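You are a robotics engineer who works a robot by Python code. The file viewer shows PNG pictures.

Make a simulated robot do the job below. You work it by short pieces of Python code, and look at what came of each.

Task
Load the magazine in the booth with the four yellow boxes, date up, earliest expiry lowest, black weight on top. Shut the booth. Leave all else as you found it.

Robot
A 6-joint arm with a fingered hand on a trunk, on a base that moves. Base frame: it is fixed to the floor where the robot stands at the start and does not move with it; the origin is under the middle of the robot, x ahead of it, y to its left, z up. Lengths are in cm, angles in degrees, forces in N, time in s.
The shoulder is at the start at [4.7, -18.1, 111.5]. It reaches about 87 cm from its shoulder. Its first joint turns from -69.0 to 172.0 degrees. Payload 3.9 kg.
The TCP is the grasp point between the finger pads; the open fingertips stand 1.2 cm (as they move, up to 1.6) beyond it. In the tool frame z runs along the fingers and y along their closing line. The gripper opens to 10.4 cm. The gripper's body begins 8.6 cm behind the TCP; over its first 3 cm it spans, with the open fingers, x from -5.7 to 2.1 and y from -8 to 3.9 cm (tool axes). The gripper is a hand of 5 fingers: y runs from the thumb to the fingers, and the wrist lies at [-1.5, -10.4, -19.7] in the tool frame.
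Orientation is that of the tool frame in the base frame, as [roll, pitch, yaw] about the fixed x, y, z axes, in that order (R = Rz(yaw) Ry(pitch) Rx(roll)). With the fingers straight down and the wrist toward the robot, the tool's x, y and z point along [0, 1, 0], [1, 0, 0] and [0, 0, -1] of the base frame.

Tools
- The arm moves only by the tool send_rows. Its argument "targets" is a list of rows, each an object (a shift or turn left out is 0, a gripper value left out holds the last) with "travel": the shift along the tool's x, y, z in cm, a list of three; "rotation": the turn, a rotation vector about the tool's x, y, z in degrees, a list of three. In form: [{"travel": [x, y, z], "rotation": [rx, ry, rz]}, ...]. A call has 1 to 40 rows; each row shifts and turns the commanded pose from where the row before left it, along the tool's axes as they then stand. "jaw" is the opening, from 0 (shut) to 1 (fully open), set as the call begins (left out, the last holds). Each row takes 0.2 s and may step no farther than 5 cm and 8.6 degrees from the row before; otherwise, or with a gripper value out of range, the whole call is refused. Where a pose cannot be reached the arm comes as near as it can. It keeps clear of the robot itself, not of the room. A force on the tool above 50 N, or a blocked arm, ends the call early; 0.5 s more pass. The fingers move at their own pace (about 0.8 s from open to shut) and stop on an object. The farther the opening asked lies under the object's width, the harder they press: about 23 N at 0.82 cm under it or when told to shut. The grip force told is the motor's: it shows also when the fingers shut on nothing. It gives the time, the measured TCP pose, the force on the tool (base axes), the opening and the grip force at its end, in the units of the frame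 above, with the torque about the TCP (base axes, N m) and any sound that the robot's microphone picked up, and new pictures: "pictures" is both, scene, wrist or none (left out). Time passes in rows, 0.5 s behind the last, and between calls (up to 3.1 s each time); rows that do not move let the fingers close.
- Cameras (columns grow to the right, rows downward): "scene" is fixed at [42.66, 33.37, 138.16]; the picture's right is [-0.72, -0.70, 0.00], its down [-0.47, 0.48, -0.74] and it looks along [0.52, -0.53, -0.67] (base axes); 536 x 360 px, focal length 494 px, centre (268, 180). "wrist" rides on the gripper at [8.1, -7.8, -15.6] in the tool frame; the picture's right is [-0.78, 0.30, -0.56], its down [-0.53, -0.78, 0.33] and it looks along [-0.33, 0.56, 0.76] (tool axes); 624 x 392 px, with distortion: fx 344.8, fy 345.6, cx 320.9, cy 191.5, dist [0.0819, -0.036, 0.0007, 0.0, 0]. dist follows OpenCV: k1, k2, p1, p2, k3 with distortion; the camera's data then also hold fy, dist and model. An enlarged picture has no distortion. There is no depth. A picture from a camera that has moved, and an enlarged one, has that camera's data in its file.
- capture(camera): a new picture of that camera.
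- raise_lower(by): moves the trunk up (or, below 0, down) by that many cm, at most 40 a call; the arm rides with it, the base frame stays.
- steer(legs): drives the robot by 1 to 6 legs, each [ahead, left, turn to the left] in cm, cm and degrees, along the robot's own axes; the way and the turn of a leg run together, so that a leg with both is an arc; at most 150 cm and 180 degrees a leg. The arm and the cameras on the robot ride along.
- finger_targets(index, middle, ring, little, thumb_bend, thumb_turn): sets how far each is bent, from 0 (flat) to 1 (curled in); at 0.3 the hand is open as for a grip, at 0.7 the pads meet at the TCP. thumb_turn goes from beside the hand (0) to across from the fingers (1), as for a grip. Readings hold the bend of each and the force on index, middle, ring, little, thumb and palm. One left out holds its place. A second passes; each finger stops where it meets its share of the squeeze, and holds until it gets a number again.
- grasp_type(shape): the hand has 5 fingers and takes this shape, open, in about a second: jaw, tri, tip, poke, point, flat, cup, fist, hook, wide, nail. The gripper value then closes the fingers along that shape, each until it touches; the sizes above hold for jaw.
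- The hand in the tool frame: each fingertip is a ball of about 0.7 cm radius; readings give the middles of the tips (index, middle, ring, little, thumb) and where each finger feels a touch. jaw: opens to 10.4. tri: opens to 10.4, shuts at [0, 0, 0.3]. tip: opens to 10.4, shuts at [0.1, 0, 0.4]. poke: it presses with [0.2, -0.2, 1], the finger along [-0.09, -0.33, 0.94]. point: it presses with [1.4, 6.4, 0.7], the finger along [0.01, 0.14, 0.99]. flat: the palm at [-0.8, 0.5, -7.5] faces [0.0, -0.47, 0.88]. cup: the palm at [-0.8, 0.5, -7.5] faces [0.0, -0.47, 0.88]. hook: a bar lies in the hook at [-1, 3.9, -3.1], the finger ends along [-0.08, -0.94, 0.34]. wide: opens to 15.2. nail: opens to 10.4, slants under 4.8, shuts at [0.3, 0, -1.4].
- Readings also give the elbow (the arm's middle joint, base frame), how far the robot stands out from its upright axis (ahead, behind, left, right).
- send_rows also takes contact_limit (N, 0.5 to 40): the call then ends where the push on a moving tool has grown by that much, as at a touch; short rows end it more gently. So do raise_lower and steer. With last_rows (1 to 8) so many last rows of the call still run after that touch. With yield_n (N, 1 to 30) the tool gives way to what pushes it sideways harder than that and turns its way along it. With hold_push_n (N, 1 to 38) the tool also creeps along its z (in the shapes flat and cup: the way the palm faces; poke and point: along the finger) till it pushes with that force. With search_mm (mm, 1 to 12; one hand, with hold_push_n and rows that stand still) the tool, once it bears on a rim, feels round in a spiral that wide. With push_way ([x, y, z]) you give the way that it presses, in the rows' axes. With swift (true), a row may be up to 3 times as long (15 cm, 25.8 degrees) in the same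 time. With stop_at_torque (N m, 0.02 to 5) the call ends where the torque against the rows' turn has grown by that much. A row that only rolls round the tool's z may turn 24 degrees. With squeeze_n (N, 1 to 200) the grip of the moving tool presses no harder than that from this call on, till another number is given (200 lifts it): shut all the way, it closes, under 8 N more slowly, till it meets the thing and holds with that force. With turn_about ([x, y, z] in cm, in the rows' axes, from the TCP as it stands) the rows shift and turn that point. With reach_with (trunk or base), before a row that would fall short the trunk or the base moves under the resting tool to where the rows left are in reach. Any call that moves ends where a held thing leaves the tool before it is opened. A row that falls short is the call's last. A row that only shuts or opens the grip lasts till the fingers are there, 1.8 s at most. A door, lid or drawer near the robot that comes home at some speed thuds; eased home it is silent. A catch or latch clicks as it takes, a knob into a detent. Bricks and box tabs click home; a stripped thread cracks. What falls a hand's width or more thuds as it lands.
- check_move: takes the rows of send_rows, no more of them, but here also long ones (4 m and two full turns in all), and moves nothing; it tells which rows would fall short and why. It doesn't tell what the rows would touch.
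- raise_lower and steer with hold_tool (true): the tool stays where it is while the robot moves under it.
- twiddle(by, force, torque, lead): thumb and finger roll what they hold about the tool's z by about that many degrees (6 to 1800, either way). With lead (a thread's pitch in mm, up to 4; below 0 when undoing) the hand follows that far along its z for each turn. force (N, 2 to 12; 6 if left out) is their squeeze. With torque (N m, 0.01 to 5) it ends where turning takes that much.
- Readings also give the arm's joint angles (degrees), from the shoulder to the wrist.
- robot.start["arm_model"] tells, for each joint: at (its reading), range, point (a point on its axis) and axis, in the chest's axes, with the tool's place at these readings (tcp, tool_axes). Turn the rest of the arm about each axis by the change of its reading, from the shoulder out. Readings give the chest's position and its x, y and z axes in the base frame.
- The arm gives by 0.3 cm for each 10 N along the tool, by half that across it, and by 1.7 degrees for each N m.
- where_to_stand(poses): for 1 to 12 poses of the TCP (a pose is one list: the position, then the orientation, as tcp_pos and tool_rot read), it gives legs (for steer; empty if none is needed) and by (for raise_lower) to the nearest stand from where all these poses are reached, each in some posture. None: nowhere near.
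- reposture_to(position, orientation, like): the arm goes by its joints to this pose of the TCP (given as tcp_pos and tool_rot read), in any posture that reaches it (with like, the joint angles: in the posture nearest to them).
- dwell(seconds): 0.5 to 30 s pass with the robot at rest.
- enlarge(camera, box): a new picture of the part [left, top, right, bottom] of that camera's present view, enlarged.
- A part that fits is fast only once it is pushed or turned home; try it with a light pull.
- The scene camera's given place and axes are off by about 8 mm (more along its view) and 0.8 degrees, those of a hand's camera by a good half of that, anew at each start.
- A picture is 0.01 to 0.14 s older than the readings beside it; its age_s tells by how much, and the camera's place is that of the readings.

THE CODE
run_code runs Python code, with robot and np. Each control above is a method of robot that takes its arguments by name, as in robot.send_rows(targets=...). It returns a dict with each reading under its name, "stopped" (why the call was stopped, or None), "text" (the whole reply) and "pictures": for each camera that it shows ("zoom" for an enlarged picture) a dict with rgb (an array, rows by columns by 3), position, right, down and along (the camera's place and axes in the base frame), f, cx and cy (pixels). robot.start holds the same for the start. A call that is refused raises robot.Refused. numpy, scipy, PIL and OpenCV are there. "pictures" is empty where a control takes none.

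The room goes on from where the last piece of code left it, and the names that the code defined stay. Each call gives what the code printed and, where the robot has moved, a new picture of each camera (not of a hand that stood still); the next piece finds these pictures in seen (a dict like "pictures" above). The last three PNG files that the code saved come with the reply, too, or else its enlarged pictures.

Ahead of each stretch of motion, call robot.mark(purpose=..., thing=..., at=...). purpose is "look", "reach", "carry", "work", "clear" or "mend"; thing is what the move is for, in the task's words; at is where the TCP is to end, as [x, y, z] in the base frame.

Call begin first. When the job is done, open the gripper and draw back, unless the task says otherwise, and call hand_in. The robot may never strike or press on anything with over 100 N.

Request:
begin()

```text
The code runs in /workdir/runs/start0.
time: 0.0
tcp_pos: [59.2, -14.41, 86.65]
tool_rot: [-179.9, -0.1, 90.0]
contact_force: [0.1, 0.2, 0.4]
wrist_torque: [0.0, 0.02, 0.02]
width: 10.35
finger_force: 0.1
shape: jaw
bend: [0.3, 0.3, 0.3, 0.3, 0.3, 0.97]
finger forces: [0.1, 0.1, 0.1, 0.0, 0.1, 0.0]
fingertips: [[0.58, 5.82, 0.27], [-1.11, 5.89, 0.41], [-2.76, 5.94, 0.06], [-4.26, 5.59, -1.89], [-0.01, -5.89, 0.16]]
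joint angles: [43.5, -16.2, 0.0, 100.5, -16.4, -98.4, -2.9]
elbow: [25.58, -8.82, 87.34]
trunk travel left (down, up): [-22.5, 23.2]
robot x, y, heading: [0.29, -0.43, 0.4]
stands out: [66.9, 29.3, 28.4, 28.4]
chest position: [1.04, -0.22, 111.97]
chest axes: [[0.9896, 0.0002, -0.1435], [0.0, 1.0, 0.0014], [0.1435, -0.0013, 0.9896]]
at 0 s; pictures: scene, wrist
```

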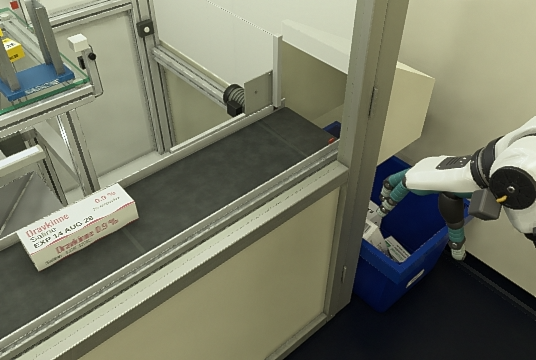

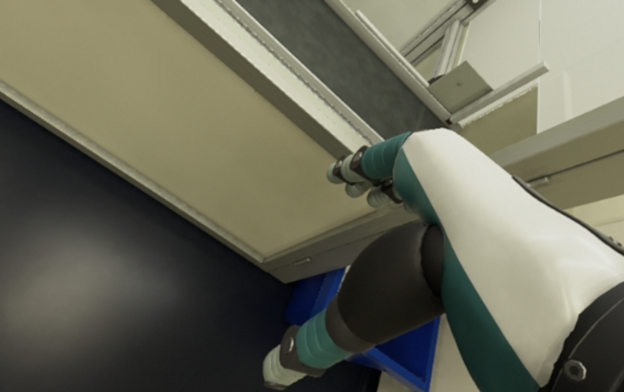

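```python
import json
s=robot.start
for k,v in s.items():
    if k not in('pictures',): print(k,':',v)
for c,p in s['pictures'].items():
    print(c,{k:(v if k!='rgb' else v.shape) for k,v in p.items()})
from PIL import Image
def save(p,name,scale=1):
    im=Image.fromarray(p['rgb'] if isinstance(p,dict) else p)
    if scale!=1: im=im.resize((int(im.width*scale),int(im.height*scale)),Image.LANCZOS)
    im.save(name)
save(s['pictures']['scene'],'s0.png',2.5)
z=robot.enlarge(camera='scene',box=[0,0,180,130]); save(z['pictures']['zoom'],'z0.png')
print({k:(v if k!='rgb' else v.shape) for k,v in z['pictures']['zoom'].items()})
save(s['pictures']['wrist'],'w0.png',2)
```

```text
stopped : None
text : time: 0.0
tcp_pos: [59.2, -14.41, 86.65]
tool_rot: [-179.9, -0.1, 90.0]
contact_force: [0.1, 0.2, 0.4]
wrist_torque: [0.0, 0.02, 0.02]
width: 10.35
finger_force: 0.1
shape: jaw
bend: [0.3, 0.3, 0.3, 0.3, 0.3, 0.97]
finger forces: [0.1, 0.1, 0.1, 0.0, 0.1, 0.0]
fingertips: [[0.58, 5.82, 0.27], [-1.11, 5.89, 0.41], [-2.76, 5.94, 0.06], [-4.26, 5.59, -1.89], [-0.01, -5.89, 0.16]]
joint angles: [43.5, -16.2, 0.0, 100.5, -16.4, -98.4, -2.9]
elbow: [25.58, -8.82, 87.34]
trunk travel left (down, up): [-22.5, 23.2]
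robot x, y, heading: [0.29, -0.43, 0.4]
stands out: [66.9, 29.3, 28.4, 28.4]
chest position: [1.04, -0.22, 111.97]
chest axes: [[0.9896, 0.0002, -0.1435], [0.0, 1.0, 0.0014], [0.1435, -0.0013, 0.9896]]
time : 0.0
tcp_pos : [59.2, -14.41, 86.65]
tool_rot : [-179.9, -0.1, 90.0]
contact_force : [0.1, 0.2, 0.4]
wrist_torque : [0.0, 0.02, 0.02]
width : 10.35
finger_force : 0.1
shape : jaw
bend : [0.3, 0.3, 0.3, 0.3, 0.3, 0.97]
finger forces : [0.1, 0.1, 0.1, 0.0, 0.1, 0.0]
fingertips : [[0.58, 5.82, 0.27], [-1.11, 5.89, 0.41], [-2.76, 5.94, 0.06], [-4.26, 5.59, -1.89], [-0.01, -5.89, 0.16]]
joint angles : [43.5, -16.2, 0.0, 100.5, -16.4, -98.4, -2.9]
elbow : [25.58, -8.82, 87.34]
trunk travel left (down, up) : [-22.5, 23.2]
robot x, y, heading : [0.29, -0.43, 0.4]
stands out : [66.9, 29.3, 28.4, 28.4]
chest position : [1.04, -0.22, 111.97]
chest axes : [[0.9896, 0.0002, -0.1435], [0.0, 1.0, 0.0014], [0.1435, -0.0013, 0.9896]]
arm_model : {'at': [43.5, -16.2, 0.0, 100.49, -16.4, -98.38, -2.95], 'range': [[-66.0, 170.0], [-23.0, 147.0], [0.0, 0.0], [2.0, 144.0], [-164.0, 164.0], [-115.0, 115.0], [-172.0, 172.0]], 'point': [[3.73, -11.01, 0.1], [3.73, -17.98, 0.1], [10.31, -15.22, -6.8], [27.82, -8.78, -20.85], [35.89, -8.44, -14.71], [47.85, -15.63, 1.66], [51.76, -15.64, -2.2]], 'axis': [[-0.0002, -1.0, 0.0013], [-0.7238, -0.0008, -0.69], [0.0, 0.0, 0.0], [0.1924, -0.9606, -0.2007], [0.5912, -0.0498, 0.805], [-0.0366, -0.9987, -0.035], [0.7109, -0.0014, -0.7033]], 'slides': [False, False, False, False, False, False, False], 'tcp': [61.04, -14.17, -16.35], 'tool_axes': [[0.0004, 1.0, -0.0016], [0.9895, -0.0002, 0.1445], [0.1445, -0.0016, -0.9895]]}
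scene {'position': array([ 42.66,  33.37, 138.16]), 'right': array([-0.7155, -0.6986,  0.    ]), 'down': array([-0.4677,  0.479 , -0.7428]), 'along': array([ 0.5189, -0.5315, -0.6695]), 'f': 494.5, 'cx': 268.0, 'cy': 180.0, 'age_s': 0.067, 'rgb': (360, 536, 3)}
wrist {'position': array([ 51.55,  -6.38, 102.2 ]), 'right': array([ 0.2957, -0.7767,  0.5562]), 'down': array([-0.7776, -0.5339, -0.3321]), 'along': array([ 0.5548, -0.3343, -0.7619]), 'f': 344.8, 'cx': 320.9, 'cy': 191.5, 'fy': 345.6, 'dist': array([ 0.0819, -0.036 ,  0.0007,  0.    ,  0.    ]), 'model': 'radial', 'age_s': 0.021, 'rgb': (392, 624, 3)}
{'position': array([ 42.66,  33.37, 138.16]), 'right': array([-0.7155, -0.6986,  0.    ]), 'down': array([-0.4677,  0.479 , -0.7428]), 'along': array([ 0.5189, -0.5315, -0.6695]), 'f': 1369.5, 'cx': 742.2, 'cy': 498.5, 'age_s': 0.067, 'rgb': (360, 536, 3)}
at 0 s; pictures: s0.png, z0.png, w0.png
```

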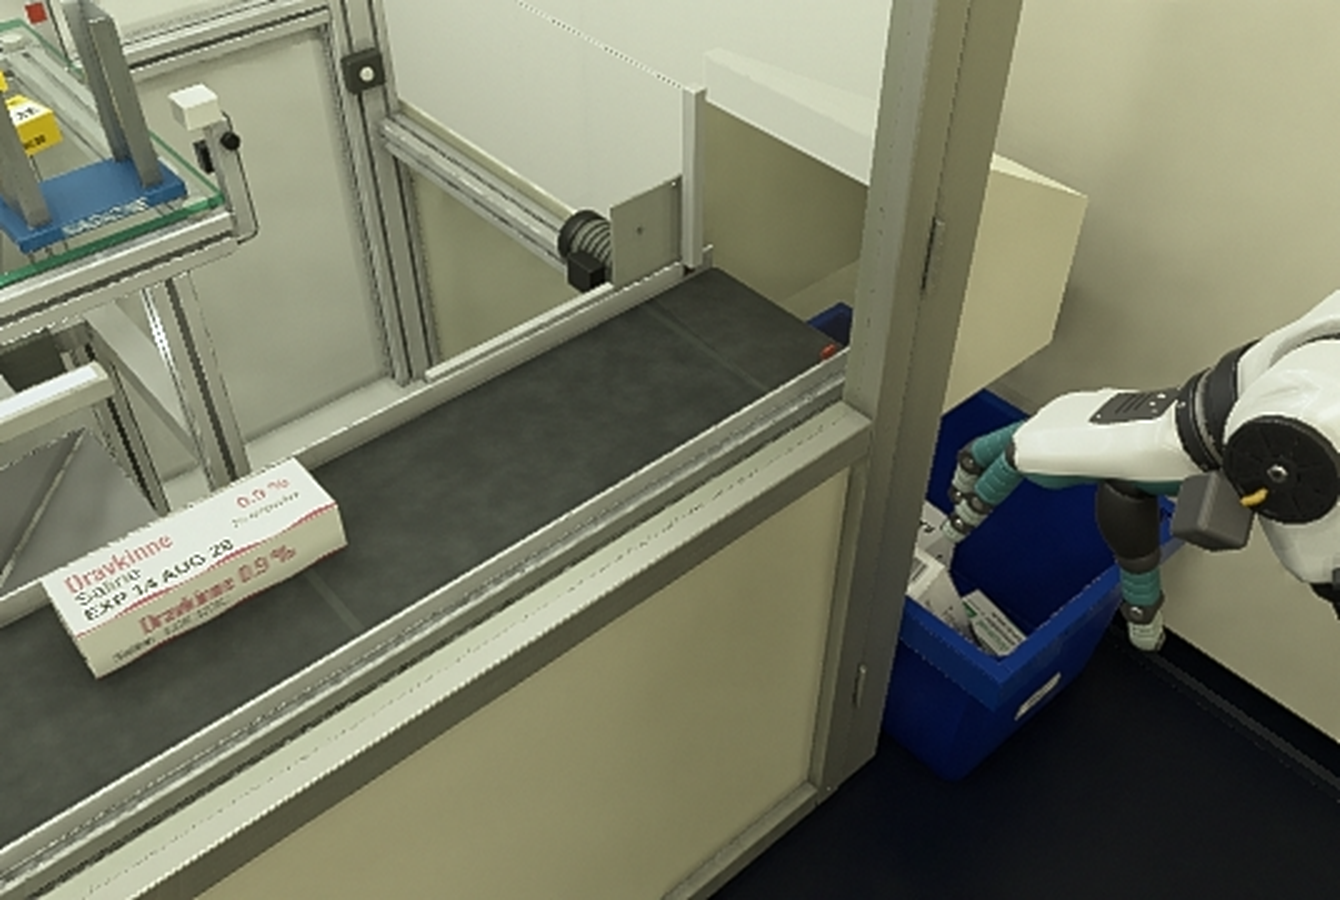

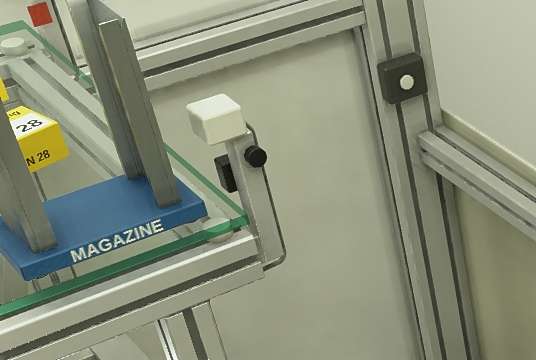

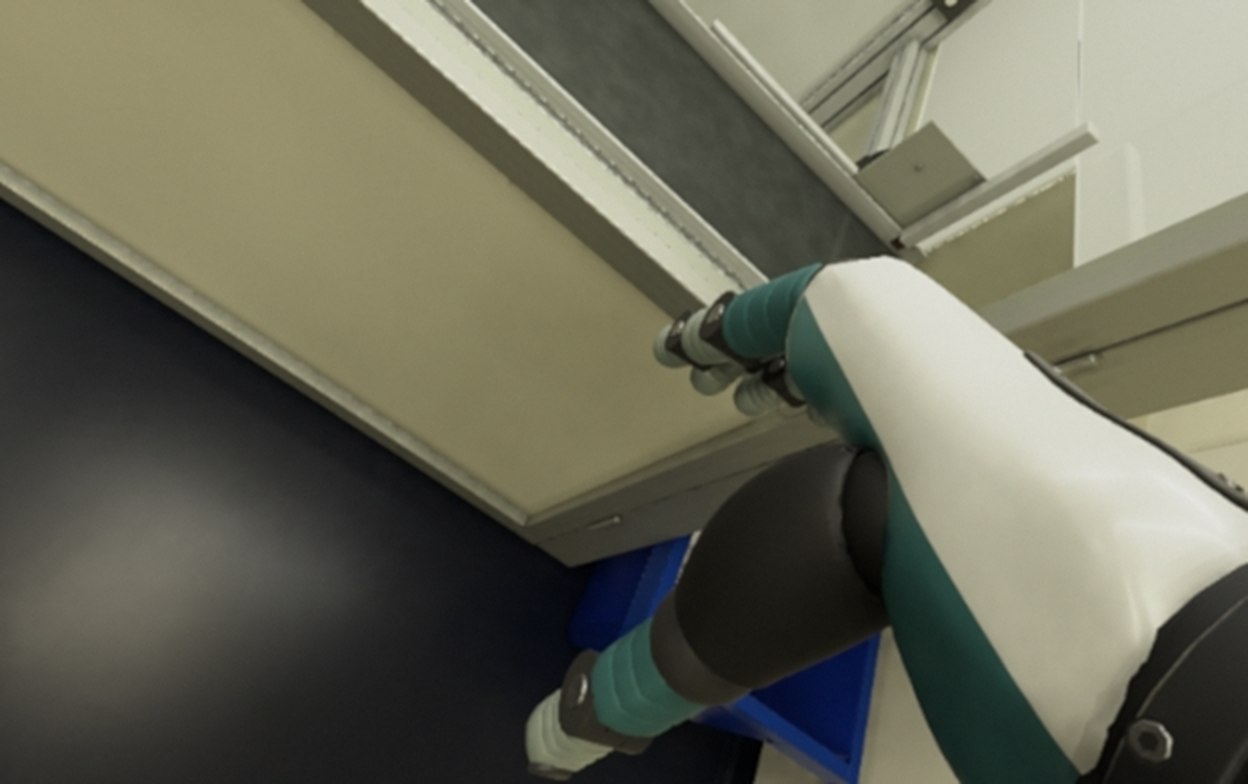

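```python
import cv2
from scipy.spatial.transform import Rotation as Rot
np.set_printoptions(precision=2,suppress=True,linewidth=150)
def ray(p,u,v):
    if 'dist' in p and p.get('dist') is not None and np.any(p['dist']):
        K=np.array([[p['f'],0,p['cx']],[0,p.get('fy',p['f']),p['cy']],[0,0,1.]])
        x,y=cv2.undistortPoints(np.array([[[u,v]]],float),K,np.array(p['dist'],float))[0,0]
    else:
        x=(u-p['cx'])/p['f']; y=(v-p['cy'])/p.get('fy',p['f'])
    d=np.array(p['right'])*x+np.array(p['down'])*y+np.array(p['along'])
    return np.array(p['position'],float),d/np.linalg.norm(d)
def onplane(p,u,v,ax,val):
    o,d=ray(p,u,v); t=(val-o[ax])/d[ax]; return o+t*d
def tri(*obs):
    A=np.zeros((3,3));b=np.zeros(3);rs=[]
    for p,u,v in obs:
        o,d=ray(p,u,v);M=np.eye(3)-np.outer(d,d);A+=M;b+=M@o;rs.append((o,M))
    X=np.linalg.solve(A,b)
    return X,[round(float(np.linalg.norm(M@(X-o))),2) for o,M in rs]
def proj(p,X):
    X=np.atleast_2d(np.array(X,float))-p['position']
    c=np.stack([X@p['right'],X@p['down'],X@p['along']],1)
    x=c[:,0]/c[:,2];y=c[:,1]/c[:,2]
    if p.get('dist') is not None:
        k1,k2,p1,p2,k3=p['dist'];r2=x*x+y*y;k=1+k1*r2+k2*r2**2+k3*r2**3
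        x,y=x*k+2*p1*x*y+p2*(r2+2*x*x),y*k+p1*(r2+2*y*y)+2*p2*x*y
    return np.stack([p['f']*x+p['cx'],p.get('fy',p['f'])*y+p['cy']],1)
S0=s['pictures']['scene'];W0=s['pictures']['wrist']
print('floor corner',onplane(S0,876/2.5,752/2.5,2,0),onplane(W0,572/2,567/2,2,0))
print('floor',onplane(S0,822/2.5,800/2.5,2,0),onplane(S0,705/2.5,897/2.5,2,0),onplane(W0,540/2,545/2,2,0),onplane(W0,0,197/2,2,0))
print('hinge low',tri((S0,860/2.5,685/2.5),(W0,603/2,524/2)))
print('hinge mid',tri((S0,935/2.5,245/2.5),(W0,1078/2,364/2)))
print('plate dot',tri((S0,640/2.5,231/2.5),(W0,918/2,168/2)))
print('black button',tri((S0,366/2.5,73/2.5),(W0,952/2,3/2)))
print('post top',tri((S0,693/2.5,90/2.5),(W0,1092/2,130/2)))
print('floor corner',tri((S0,876/2.5,752/2.5),(W0,572/2,567/2)))
for b,n in(([300,0,460,200],'za.png'),([0,0,90,60],'zb.png'),([0,100,200,280],'zc.png')):
    z=robot.enlarge(camera='scene',box=b); save(z['pictures']['zoom'],n,2)
```

```text
floor corner [ 89.   -52.83   0.  ] [ 87.6  -51.22   0.  ]
floor [ 89.54 -42.29   0.  ] [ 91.19 -22.31   0.  ] [ 88.22 -44.64   0.  ] [94.45 36.9   0.  ]
hinge low (array([ 86.19, -42.18,  25.75]), [0.81, 0.81])
hinge mid (array([ 87.83, -44.41,  82.5 ]), [0.18, 0.18])
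plate dot (array([123.19, -44.27,  67.8 ]), [0.51, 0.51])
black button (array([191.36, -56.11,  59.12]), [0.5, 0.5])
post top (array([121.49, -50.35,  82.31]), [0.33, 0.33])
floor corner (array([ 86.07, -48.55,   6.49]), [0.72, 0.72])
at 0 s; pictures: za.png, zb.png, zc.png
```

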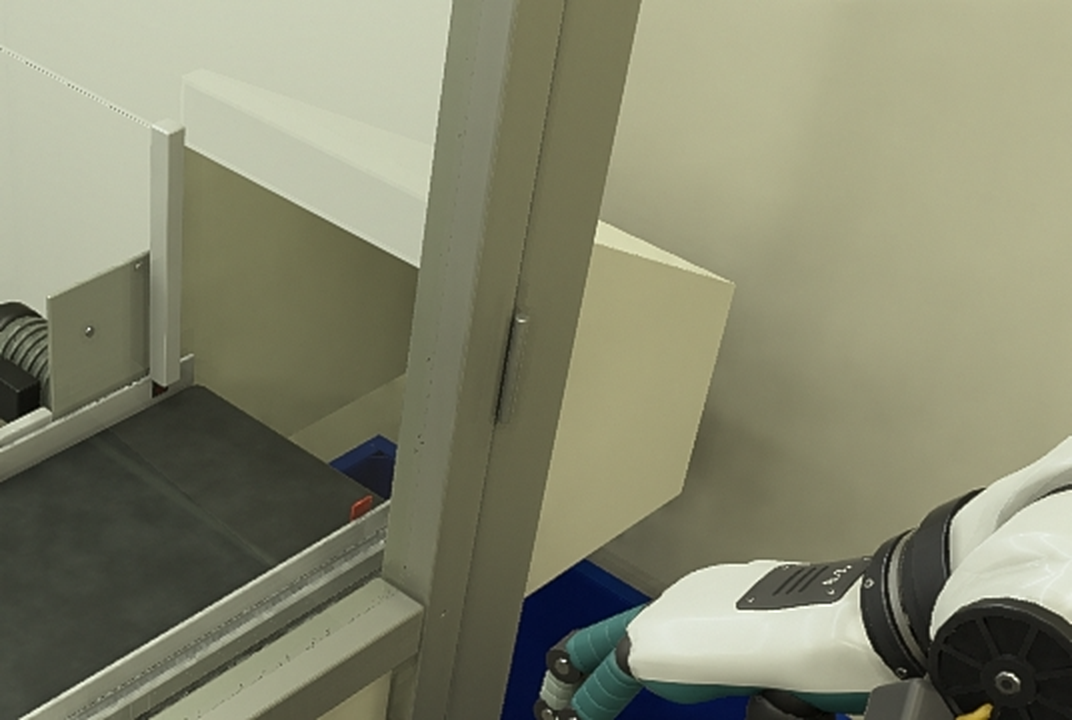

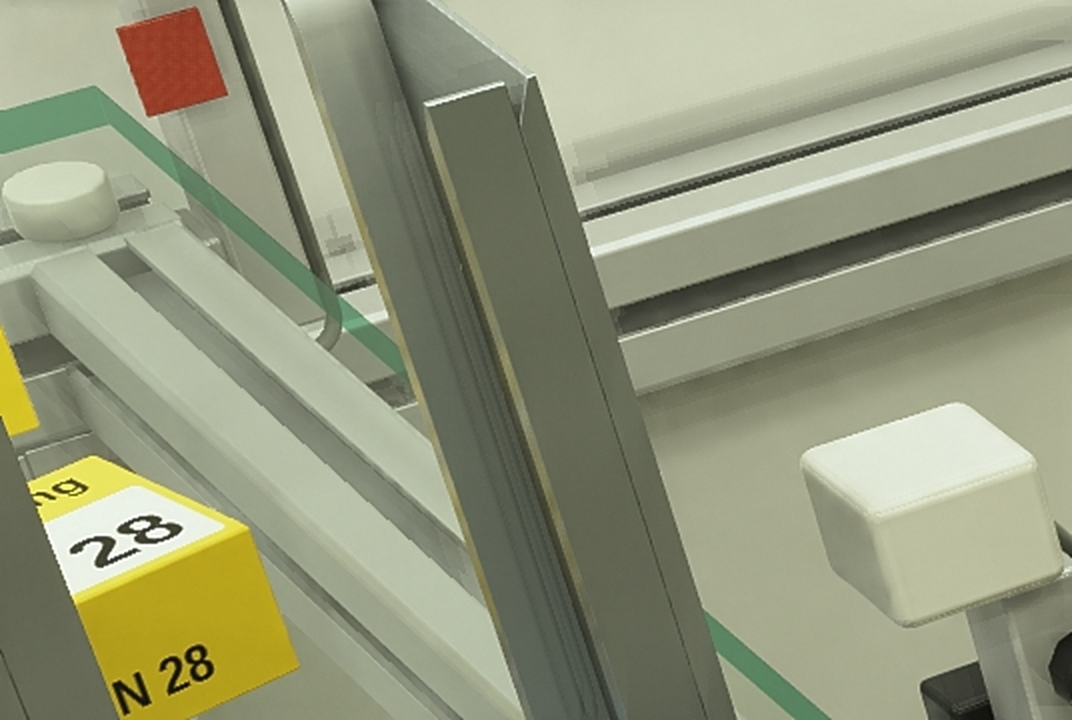

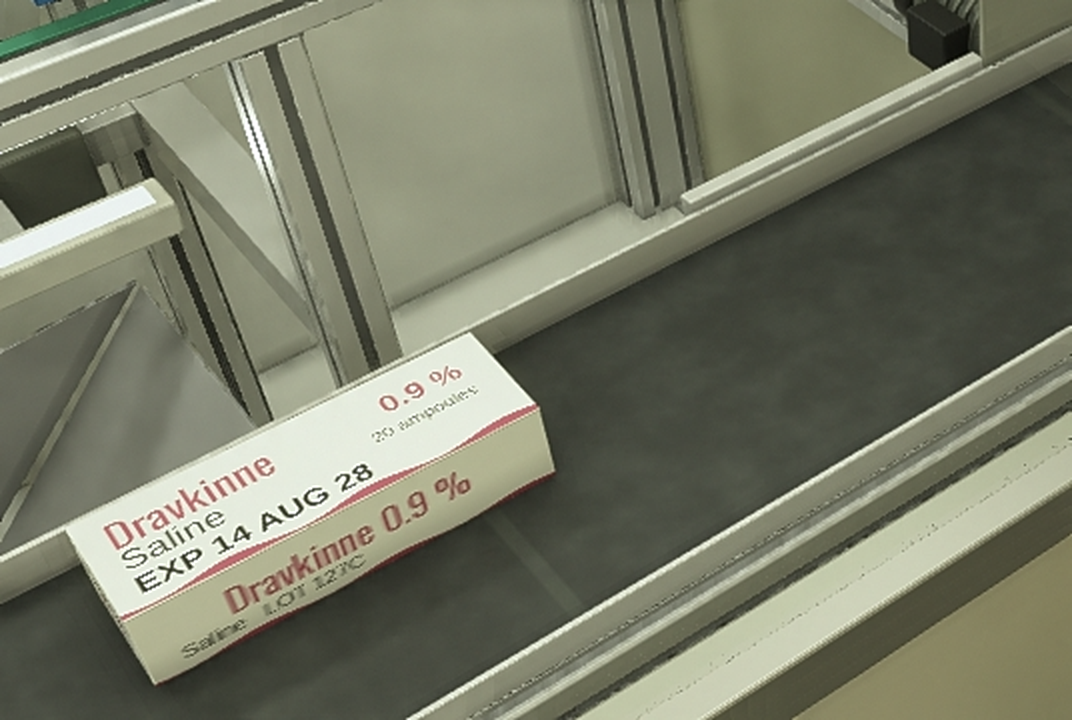

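```python
from scipy.optimize import least_squares
AM=s['arm_model']
last=dict(s)
def Rof(rpy): return Rot.from_euler('xyz',rpy,degrees=True).as_matrix()
def rpyof(R): return Rot.from_matrix(R).as_euler('xyz',degrees=True)
def pose(r=None):
    r=r or last
    return np.array(r['tcp_pos'],float),Rof(r['tool_rot'])
KEYS=['stopped','time','tcp_pos','tool_rot','contact_force','wrist_torque','width','finger_force','finger forces','joint angles','elbow','robot x, y, heading','trunk travel left (down, up)','chest position']
def show(r,keys=KEYS):
    for k in keys:
        if k in r: print(' ',k,':',r[k])
    for k in r:
        if k not in s and k not in keys: print('  +',k,':',r[k])
def upd(r,quiet=False):
    global last
    if 'tcp_pos' in r: last=r
    if not quiet: show(r)
    return r
def rows_path(way,p0=None,R0=None,step=4.5,ang=8.0):
    "way: list of (p,R[,step]) in base frame -> rows"
    if p0 is None: p0,R0=pose()
    rows=[];p,R=p0.copy(),R0.copy()
    for w in way:
        p1=np.array(w[0],float);R1=w[1] if w[1] is not None else R
        st=w[2] if len(w)>2 else step
        rv=Rot.from_matrix(R.T@R1).as_rotvec()
        n=max(1,int(np.ceil(max(np.linalg.norm(p1-p)/st,np.degrees(np.linalg.norm(rv))/ang)-1e-6)))
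        dp=(p1-p)/n;dR=Rot.from_rotvec(rv/n).as_matrix()
        for i in range(n):
            rows.append({'travel':[float(x) for x in R.T@dp],'rotation':[float(x) for x in np.degrees(rv/n)]})
            R=R@dR
        p=p1
    return rows
# arm model in chest axes
Q0=np.array(AM['at']);PT=np.array(AM['point']);AX=np.array(AM['axis']);RNG=np.array(AM['range'])
TCP0=np.array(AM['tcp']);TA0=np.array(AM['tool_axes']).T
def fk(q):
    R=np.eye(3);t=np.zeros(3);pts=[]
    for i in range(7):
        pts.append(R@PT[i]+t)
        if i==2: continue
        Ri=Rot.from_rotvec(AX[i]/np.linalg.norm(AX[i])*np.radians(q[i]-Q0[i])).as_matrix()
        t=R@(PT[i]-Ri@PT[i])+t;R=R@Ri
    return R@TCP0+t,R@TA0,np.array(pts)
def chest(r=None):
    r=r or last
    return np.array(r['chest position']),np.array(r['chest axes']).T
IDX=[0,1,3,4,5,6]
def ik(p,R,q0=None,ch=None):
    cp,cR=ch or chest()
    pl=cR.T@(np.array(p)-cp);Rl=cR.T@R
    q0=np.array(q0 if q0 is not None else last['joint angles'],float)
    def f(x):
        q=np.zeros(7);q[IDX]=x
        a,b,_=fk(q)
        return np.r_[a-pl,np.degrees(Rot.from_matrix(b@Rl.T).as_rotvec())*0.4]
    lo,hi=RNG[IDX,0],RNG[IDX,1]
    r=least_squares(f,np.clip(q0[IDX],lo+.01,hi-.01),bounds=(lo,hi),max_nfev=60)
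    q=np.zeros(7);q[IDX]=r.x
    pts=fk(q)[2]@cR.T+cp
    return q,float(np.linalg.norm(r.fun)),pts
def axes(z,x=None,y=None):
    z=np.array(z,float);z/=np.linalg.norm(z)
    if x is not None:
        x=np.array(x,float);x-=z*(x@z);x/=np.linalg.norm(x);y=np.cross(z,x)
    else:
        y=np.array(y,float);y-=z*(y@z);y/=np.linalg.norm(y);x=np.cross(y,z)
    return np.stack([x,y,z],1)
CAMP=np.array([8.1,-7.8,-15.6]);CAMA=np.array([-0.33,0.56,0.76])
print(ik(*pose())[:2])
for p,R in [([55,0,115],axes([.7,.7,0],x=[0,0,1])),([50,5,110],axes([.5,.85,0],x=[0,0,1])),([50,5,115],axes([.5,.6,-.4],x=[-.4,.5,.6])),([50,5,120],axes([.55,.7,-.1],x=[-.3,.3,.8]))]:
    q,e,pts=ik(p,R);print(p,q,round(e,2),'cam',p+R@CAMP,R@CAMA)
    print(robot.check_move(targets=rows_path([(p,R)]))['text'])
```

```text
(array([ 43.3 , -15.91,   0.  , 100.12, -15.99, -98.  ,  -2.72]), 2.901896165125516e-13)
[55, 0, 115] [ 43.24 -23.     0.   130.56   8.61 -80.94  68.78] 8.42 cam [ 38.45  -5.52 123.1 ] [ 0.93  0.14 -0.33]
would fall short: row 4, 5, 6, 7, 8, 9, 10, 11, 12, 13 (row 4: the arm would meet the robot's body; short by 2.5 cm and 8.0 degrees; no clear posture reaches the last pose from here; it does with the base 0.0 cm ahead and 10.0 to the left; it does with the tool turned by [0.0, 0.0, 15.0] degrees about the base axes; with reach_with the robot looks for a place from which the rows are in reach)
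fingertips at the last pose, as now bent (base frame): [[59.3, -3.8, 115.8], [59.4, -3.8, 114.1], [59.1, -4.0, 112.4], [57.7, -5.2, 110.9], [50.9, 4.5, 115.2]]
[50, 5, 110] [ 30.93 -23.     0.   136.37  27.27 -81.46  61.59] 8.87 cam [ 35.37  -4.49 118.1 ] [ 0.87  0.37 -0.33]
would fall short: row 2, 3, 4, 5, 6, 7, 8, 9, 10, 11, 12 (row 2: the arm would meet the robot's body; short by 1.2 cm and 4.0 degrees; no clear posture reaches the last pose from here; it does with the base 0.0 cm ahead and 10.0 to the left; it does with the tool turned by [0.0, 0.0, 15.0] degrees about the base axes; with reach_with the robot looks for a place from which the rows are in reach)
fingertips at the last pose, as now bent (base frame): [[55.1, 2.5, 110.8], [55.2, 2.5, 109.1], [55.0, 2.2, 107.4], [53.9, 0.6, 105.9], [45.0, 8.3, 110.2]]
[50, 5, 115] [ 47.08 -23.     0.   134.96  24.05 -92.42  20.7 ] 8.16 cam [ 32.44   1.49 122.01] [ 0.97  0.18 -0.19]
would fall short: row 1, 2, 3, 4, 5, 6, 7, 8 (row 1: the arm would meet the robot's body; short by 3.2 cm and 6.0 degrees; no clear posture reaches the last pose from here; it does with the base 0.0 cm ahead and 10.0 to the left; it does with the tool turned by [-5.0, 11.0, 9.0] degrees about the base axes; with reach_with the robot looks for a place from which the rows are in reach)
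fingertips at the last pose, as now bent (base frame): [[54.2, 4.7, 119.2], [54.9, 3.6, 118.2], [55.3, 2.1, 117.3], [54.6, -0.2, 117.1], [45.7, 6.4, 111.3]]
[50, 5, 120] [ 47.36 -23.     0.   135.14  23.13 -83.11  42.74] 9.63 cam [ 32.27  -0.28 125.26] [ 0.97  0.19 -0.12]
would fall short: row 1, 2, 3, 4, 5, 6, 7, 8, 9, 10, 11 (row 1: the arm would meet the robot's body; short by 1.4 cm and 3.0 degrees; no clear posture reaches the last pose from here; it does with the base 0.0 cm ahead and 10.0 to the left; it does with the tool turned by [-5.0, 5.0, 13.0] degrees about the base axes; with reach_with the robot looks for a place from which the rows are in reach)
fingertips at the last pose, as now bent (base frame): [[54.1, 2.7, 123.4], [54.8, 2.1, 121.9], [55.1, 1.1, 120.5], [54.2, -0.8, 119.3], [45.8, 8.3, 117.4]]
at 0 s; pictures: scene, wrist
```

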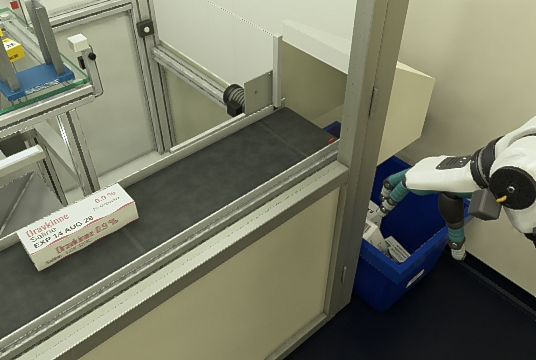

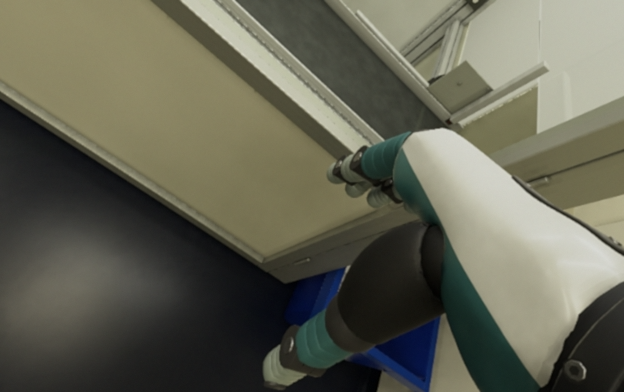

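```python
WR=np.array([-1.5,-10.4,-19.7])
CR=np.array([-0.78,0.30,-0.56]);CD=np.array([-0.53,-0.78,0.33])
for w,R in [([45,-19,110],axes([.5,.85,0],x=[0,0,1])),([45,-19,110],axes([.45,.85,-.25],x=[-.4,.4,.7])),([47,-18,110],axes([.4,.85,-.3],x=[-.6,.4,.5])),([47,-18,110],axes([.55,.75,-.3],x=[-.5,.5,.5]))]:
    p=np.array(w)-R@WR
    q,e,pts=ik(p,R);print(p,q,round(e,2),'cam',p+R@CAMP,R@CAMA,R@CR)
    print(robot.check_move(targets=rows_path([(p,R)]))['text'])
```

```text
[ 63.95  -7.29 111.5 ] [ 42.97 -12.22   0.   117.17  16.68 -66.3   72.76] 0.0 cam [ 49.32 -16.78 119.6 ] [ 0.87  0.37 -0.33] [-0.03 -0.63 -0.78]
every row is in reach
fingertips at the last pose, as now bent (base frame): [[69.0, -9.8, 112.3], [69.2, -9.8, 110.6], [69.0, -10.1, 108.9], [67.9, -11.7, 107.4], [58.9, -4.0, 111.7]]
[ 61.35  -3.96 112.25] [ 42.43 -10.77   0.   119.92  31.3  -63.4   30.66] 0.0 cam [ 44.68 -11.71 117.91] [ 0.92  0.36 -0.12] [ 0.32 -0.91 -0.29]
every row is in reach
fingertips at the last pose, as now bent (base frame): [[65.7, -4.7, 116.2], [66.5, -5.4, 115.0], [67.1, -6.5, 113.8], [66.8, -8.8, 113.0], [56.8, -2.2, 109.0]]
[ 60.56  -0.5  112.9 ] [ 44.07 -10.09   0.   117.41  44.69 -62.42   9.79] 0.0 cam [ 43.95  -9.66 116.08] [0.88 0.47 0.02] [ 0.48 -0.88 -0.03]
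every row is in reach
fingertips at the last pose, as now bent (base frame): [[63.9, 0.1, 117.9], [65.1, -0.7, 117.0], [66.1, -1.9, 116.2], [66.2, -4.3, 115.8], [56.9, -0.1, 108.5]]
[ 63.73  -3.48 112.79] [ 44.53 -11.87   0.   115.39  32.12 -57.46  11.9 ] 0.0 cam [ 45.69  -9.25 116.12] [0.96 0.29 0.01] [ 0.3  -0.96 -0.03]
every row is in reach
fingertips at the last pose, as now bent (base frame): [[67.1, -3.6, 117.7], [68.2, -4.6, 116.8], [68.9, -6.0, 116.0], [68.5, -8.3, 115.6], [60.1, -2.3, 108.4]]
at 0 s; pictures: scene, wrist
```

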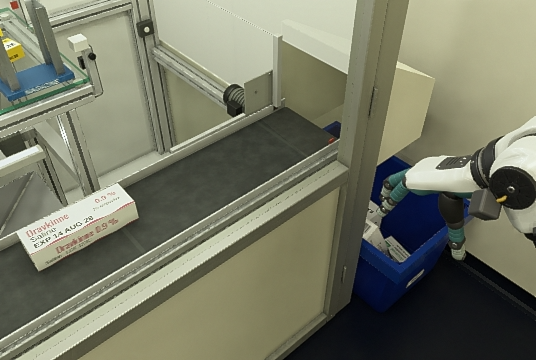

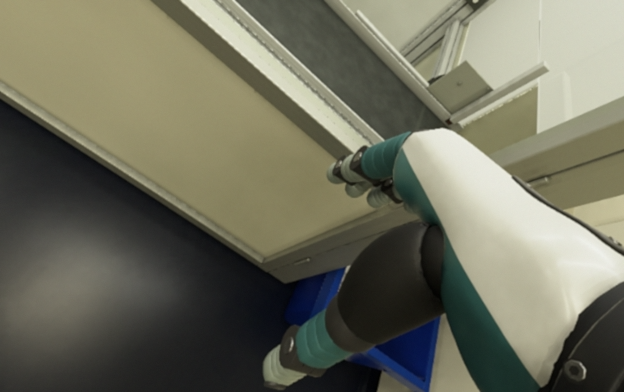

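```python
R=axes([.42,.87,-.27],x=[-.45,.4,.65]);p=np.array([45.5,-19,110])-R@WR
robot.mark(purpose='look',thing='booth door handle',at=[float(x) for x in p])
r=upd(robot.send_rows(targets=rows_path([(p,R)]),pictures='both'))
W1=r['pictures']['wrist'];S1=r['pictures']['scene']
save(W1,'w1.png',2)
```

```text
stopped : None
  time : 3.2
  tcp_pos : [60.71, -2.78, 112.67]
  tool_rot : [113.3, -46.8, 136.8]
  contact_force : [-0.1, -0.1, 0.2]
  wrist_torque : [0.01, -0.07, -0.02]
  width : 10.33
  finger_force : 0.0
  finger forces : [0.1, 0.0, 0.0, 0.0, 0.0, 0.1]
  joint angles : [43.1, -11.0, 0.0, 120.1, 35.0, -64.7, 26.1]
  elbow : [25.87, -11.63, 86.56]
  robot x, y, heading : [0.29, -0.43, 0.4]
  trunk travel left (down, up) : [-22.5, 23.2]
  chest position : [1.03, -0.23, 111.98]
  + joints allow a turn about the tool's z of : [10.0, -150.0]
at 3 s; pictures: scene, wrist, w1.png
```

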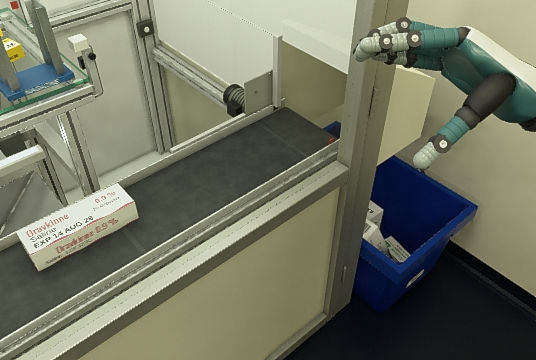

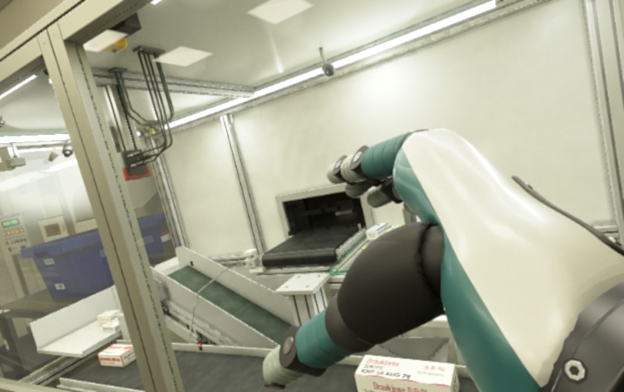

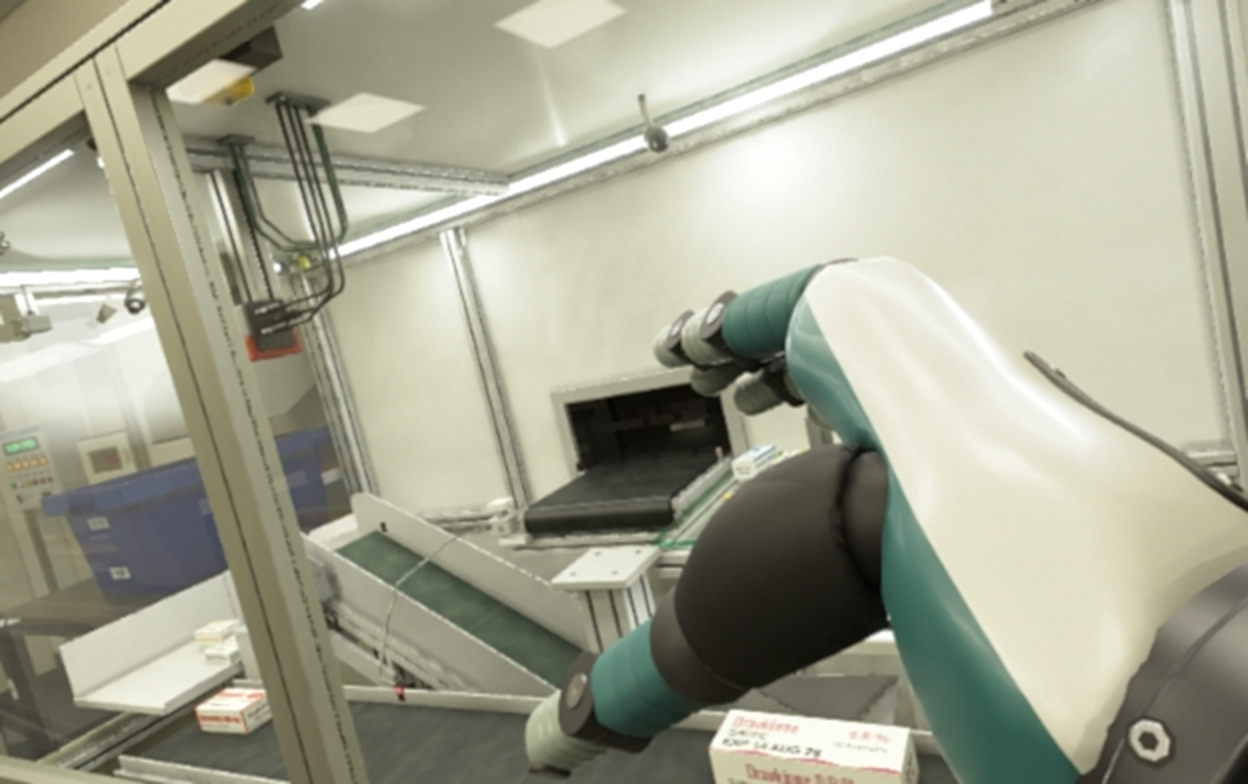

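```python
def zoom(cam,box,name,sc=2):
    z=robot.enlarge(camera=cam,box=box)['pictures']['zoom']; save(z,name,sc); return z
Za=zoom('wrist',[0,0,208,131],'za.png')
Zb=zoom('wrist',[0,160,312,392],'zb.png')
Zc=zoom('wrist',[240,170,448,300],'zc.png')
for u,v in [(100,60),(135,85),(330,784),(365,784),(290,784),(260,0),(0,100),(0,760),(110,784)]:
    print(u,v,onplane(W1,u/2,v/2,0,88))
```

```text
100 60 [ 88.    51.23 149.17]
135 85 [ 88.    48.02 146.03]
330 784 [88.   50.12 80.63]
365 784 [88.   45.55 80.85]
290 784 [88.   55.65 80.36]
260 0 [ 88.    32.06 147.11]
0 100 [ 88.    66.21 150.61]
0 760 [ 88.   107.74  81.04]
110 784 [88.   85.57 78.91]
at 3 s; pictures: za.png, zb.png, zc.png
```

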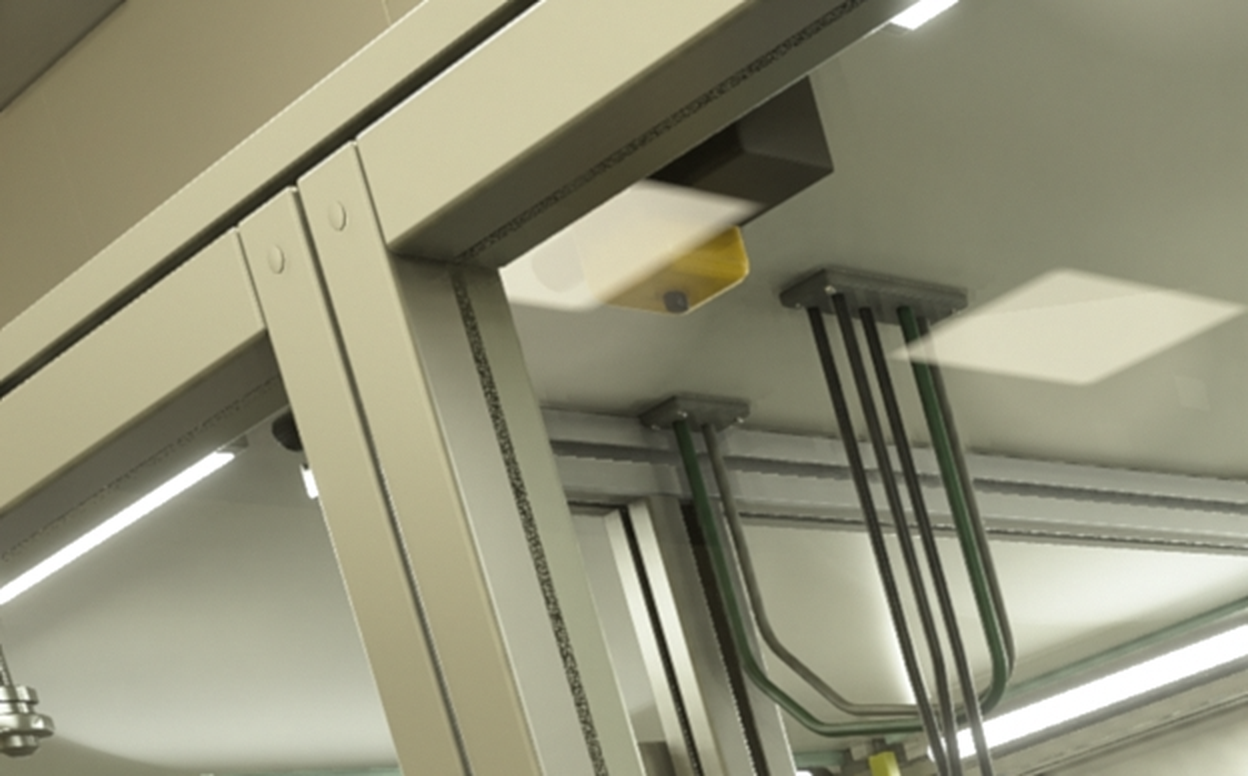

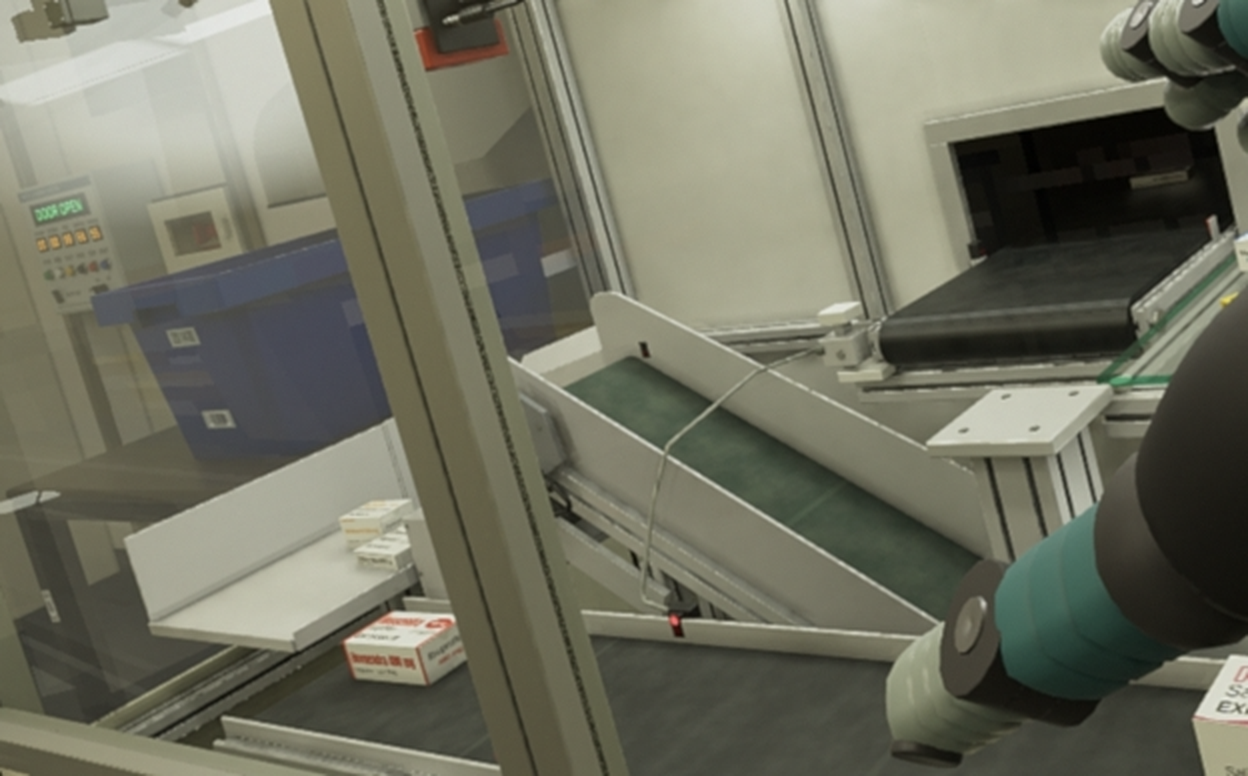

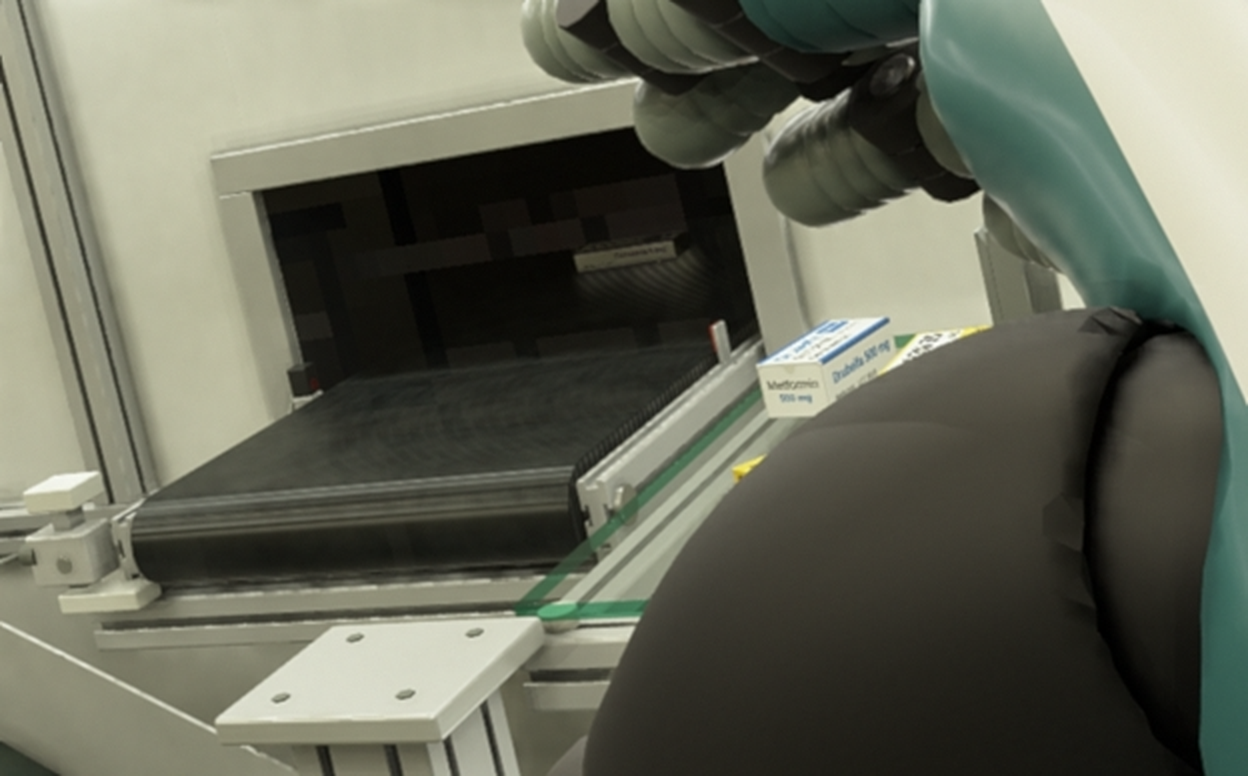

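```python
robot.mark(purpose='look',thing='booth door handle',at=[48,37,112.7])
r=upd(robot.steer(legs=[[0,0,40]]))
S2=r['pictures']['scene'];print({k:v for k,v in S2.items() if k!='rgb'})
W2=robot.capture(camera='wrist')['pictures']['wrist']
save(W2,'w1.png',2);save(S2,'s1.png',2.3)
```

```text
stopped : None
  time : 5.6
  tcp_pos : [48.42, 37.03, 112.49]
  tool_rot : [113.2, -46.9, 176.9]
  contact_force : [0.3, 0.1, 0.1]
  wrist_torque : [-0.01, -0.01, 0.02]
  width : 10.33
  finger_force : 0.1
  finger forces : [0.1, 0.1, 0.0, 0.1, 0.1, 0.0]
  joint angles : [43.2, -10.8, 0.0, 120.1, 35.0, -64.7, 26.2]
  elbow : [27.56, 7.66, 86.37]
  robot x, y, heading : [0.2, -0.14, 39.9]
  trunk travel left (down, up) : [-22.5, 23.2]
  chest position : [0.87, 0.53, 111.87]
{'position': array([ 42.66,  33.37, 138.16]), 'right': array([-0.72, -0.7 ,  0.  ]), 'down': array([-0.47,  0.48, -0.74]), 'along': array([ 0.52, -0.53, -0.67]), 'f': 494.5, 'cx': 268.0, 'cy': 180.0, 'age_s': 0.08}
at 6 s; pictures: scene, wrist, w1.png, s1.png
```

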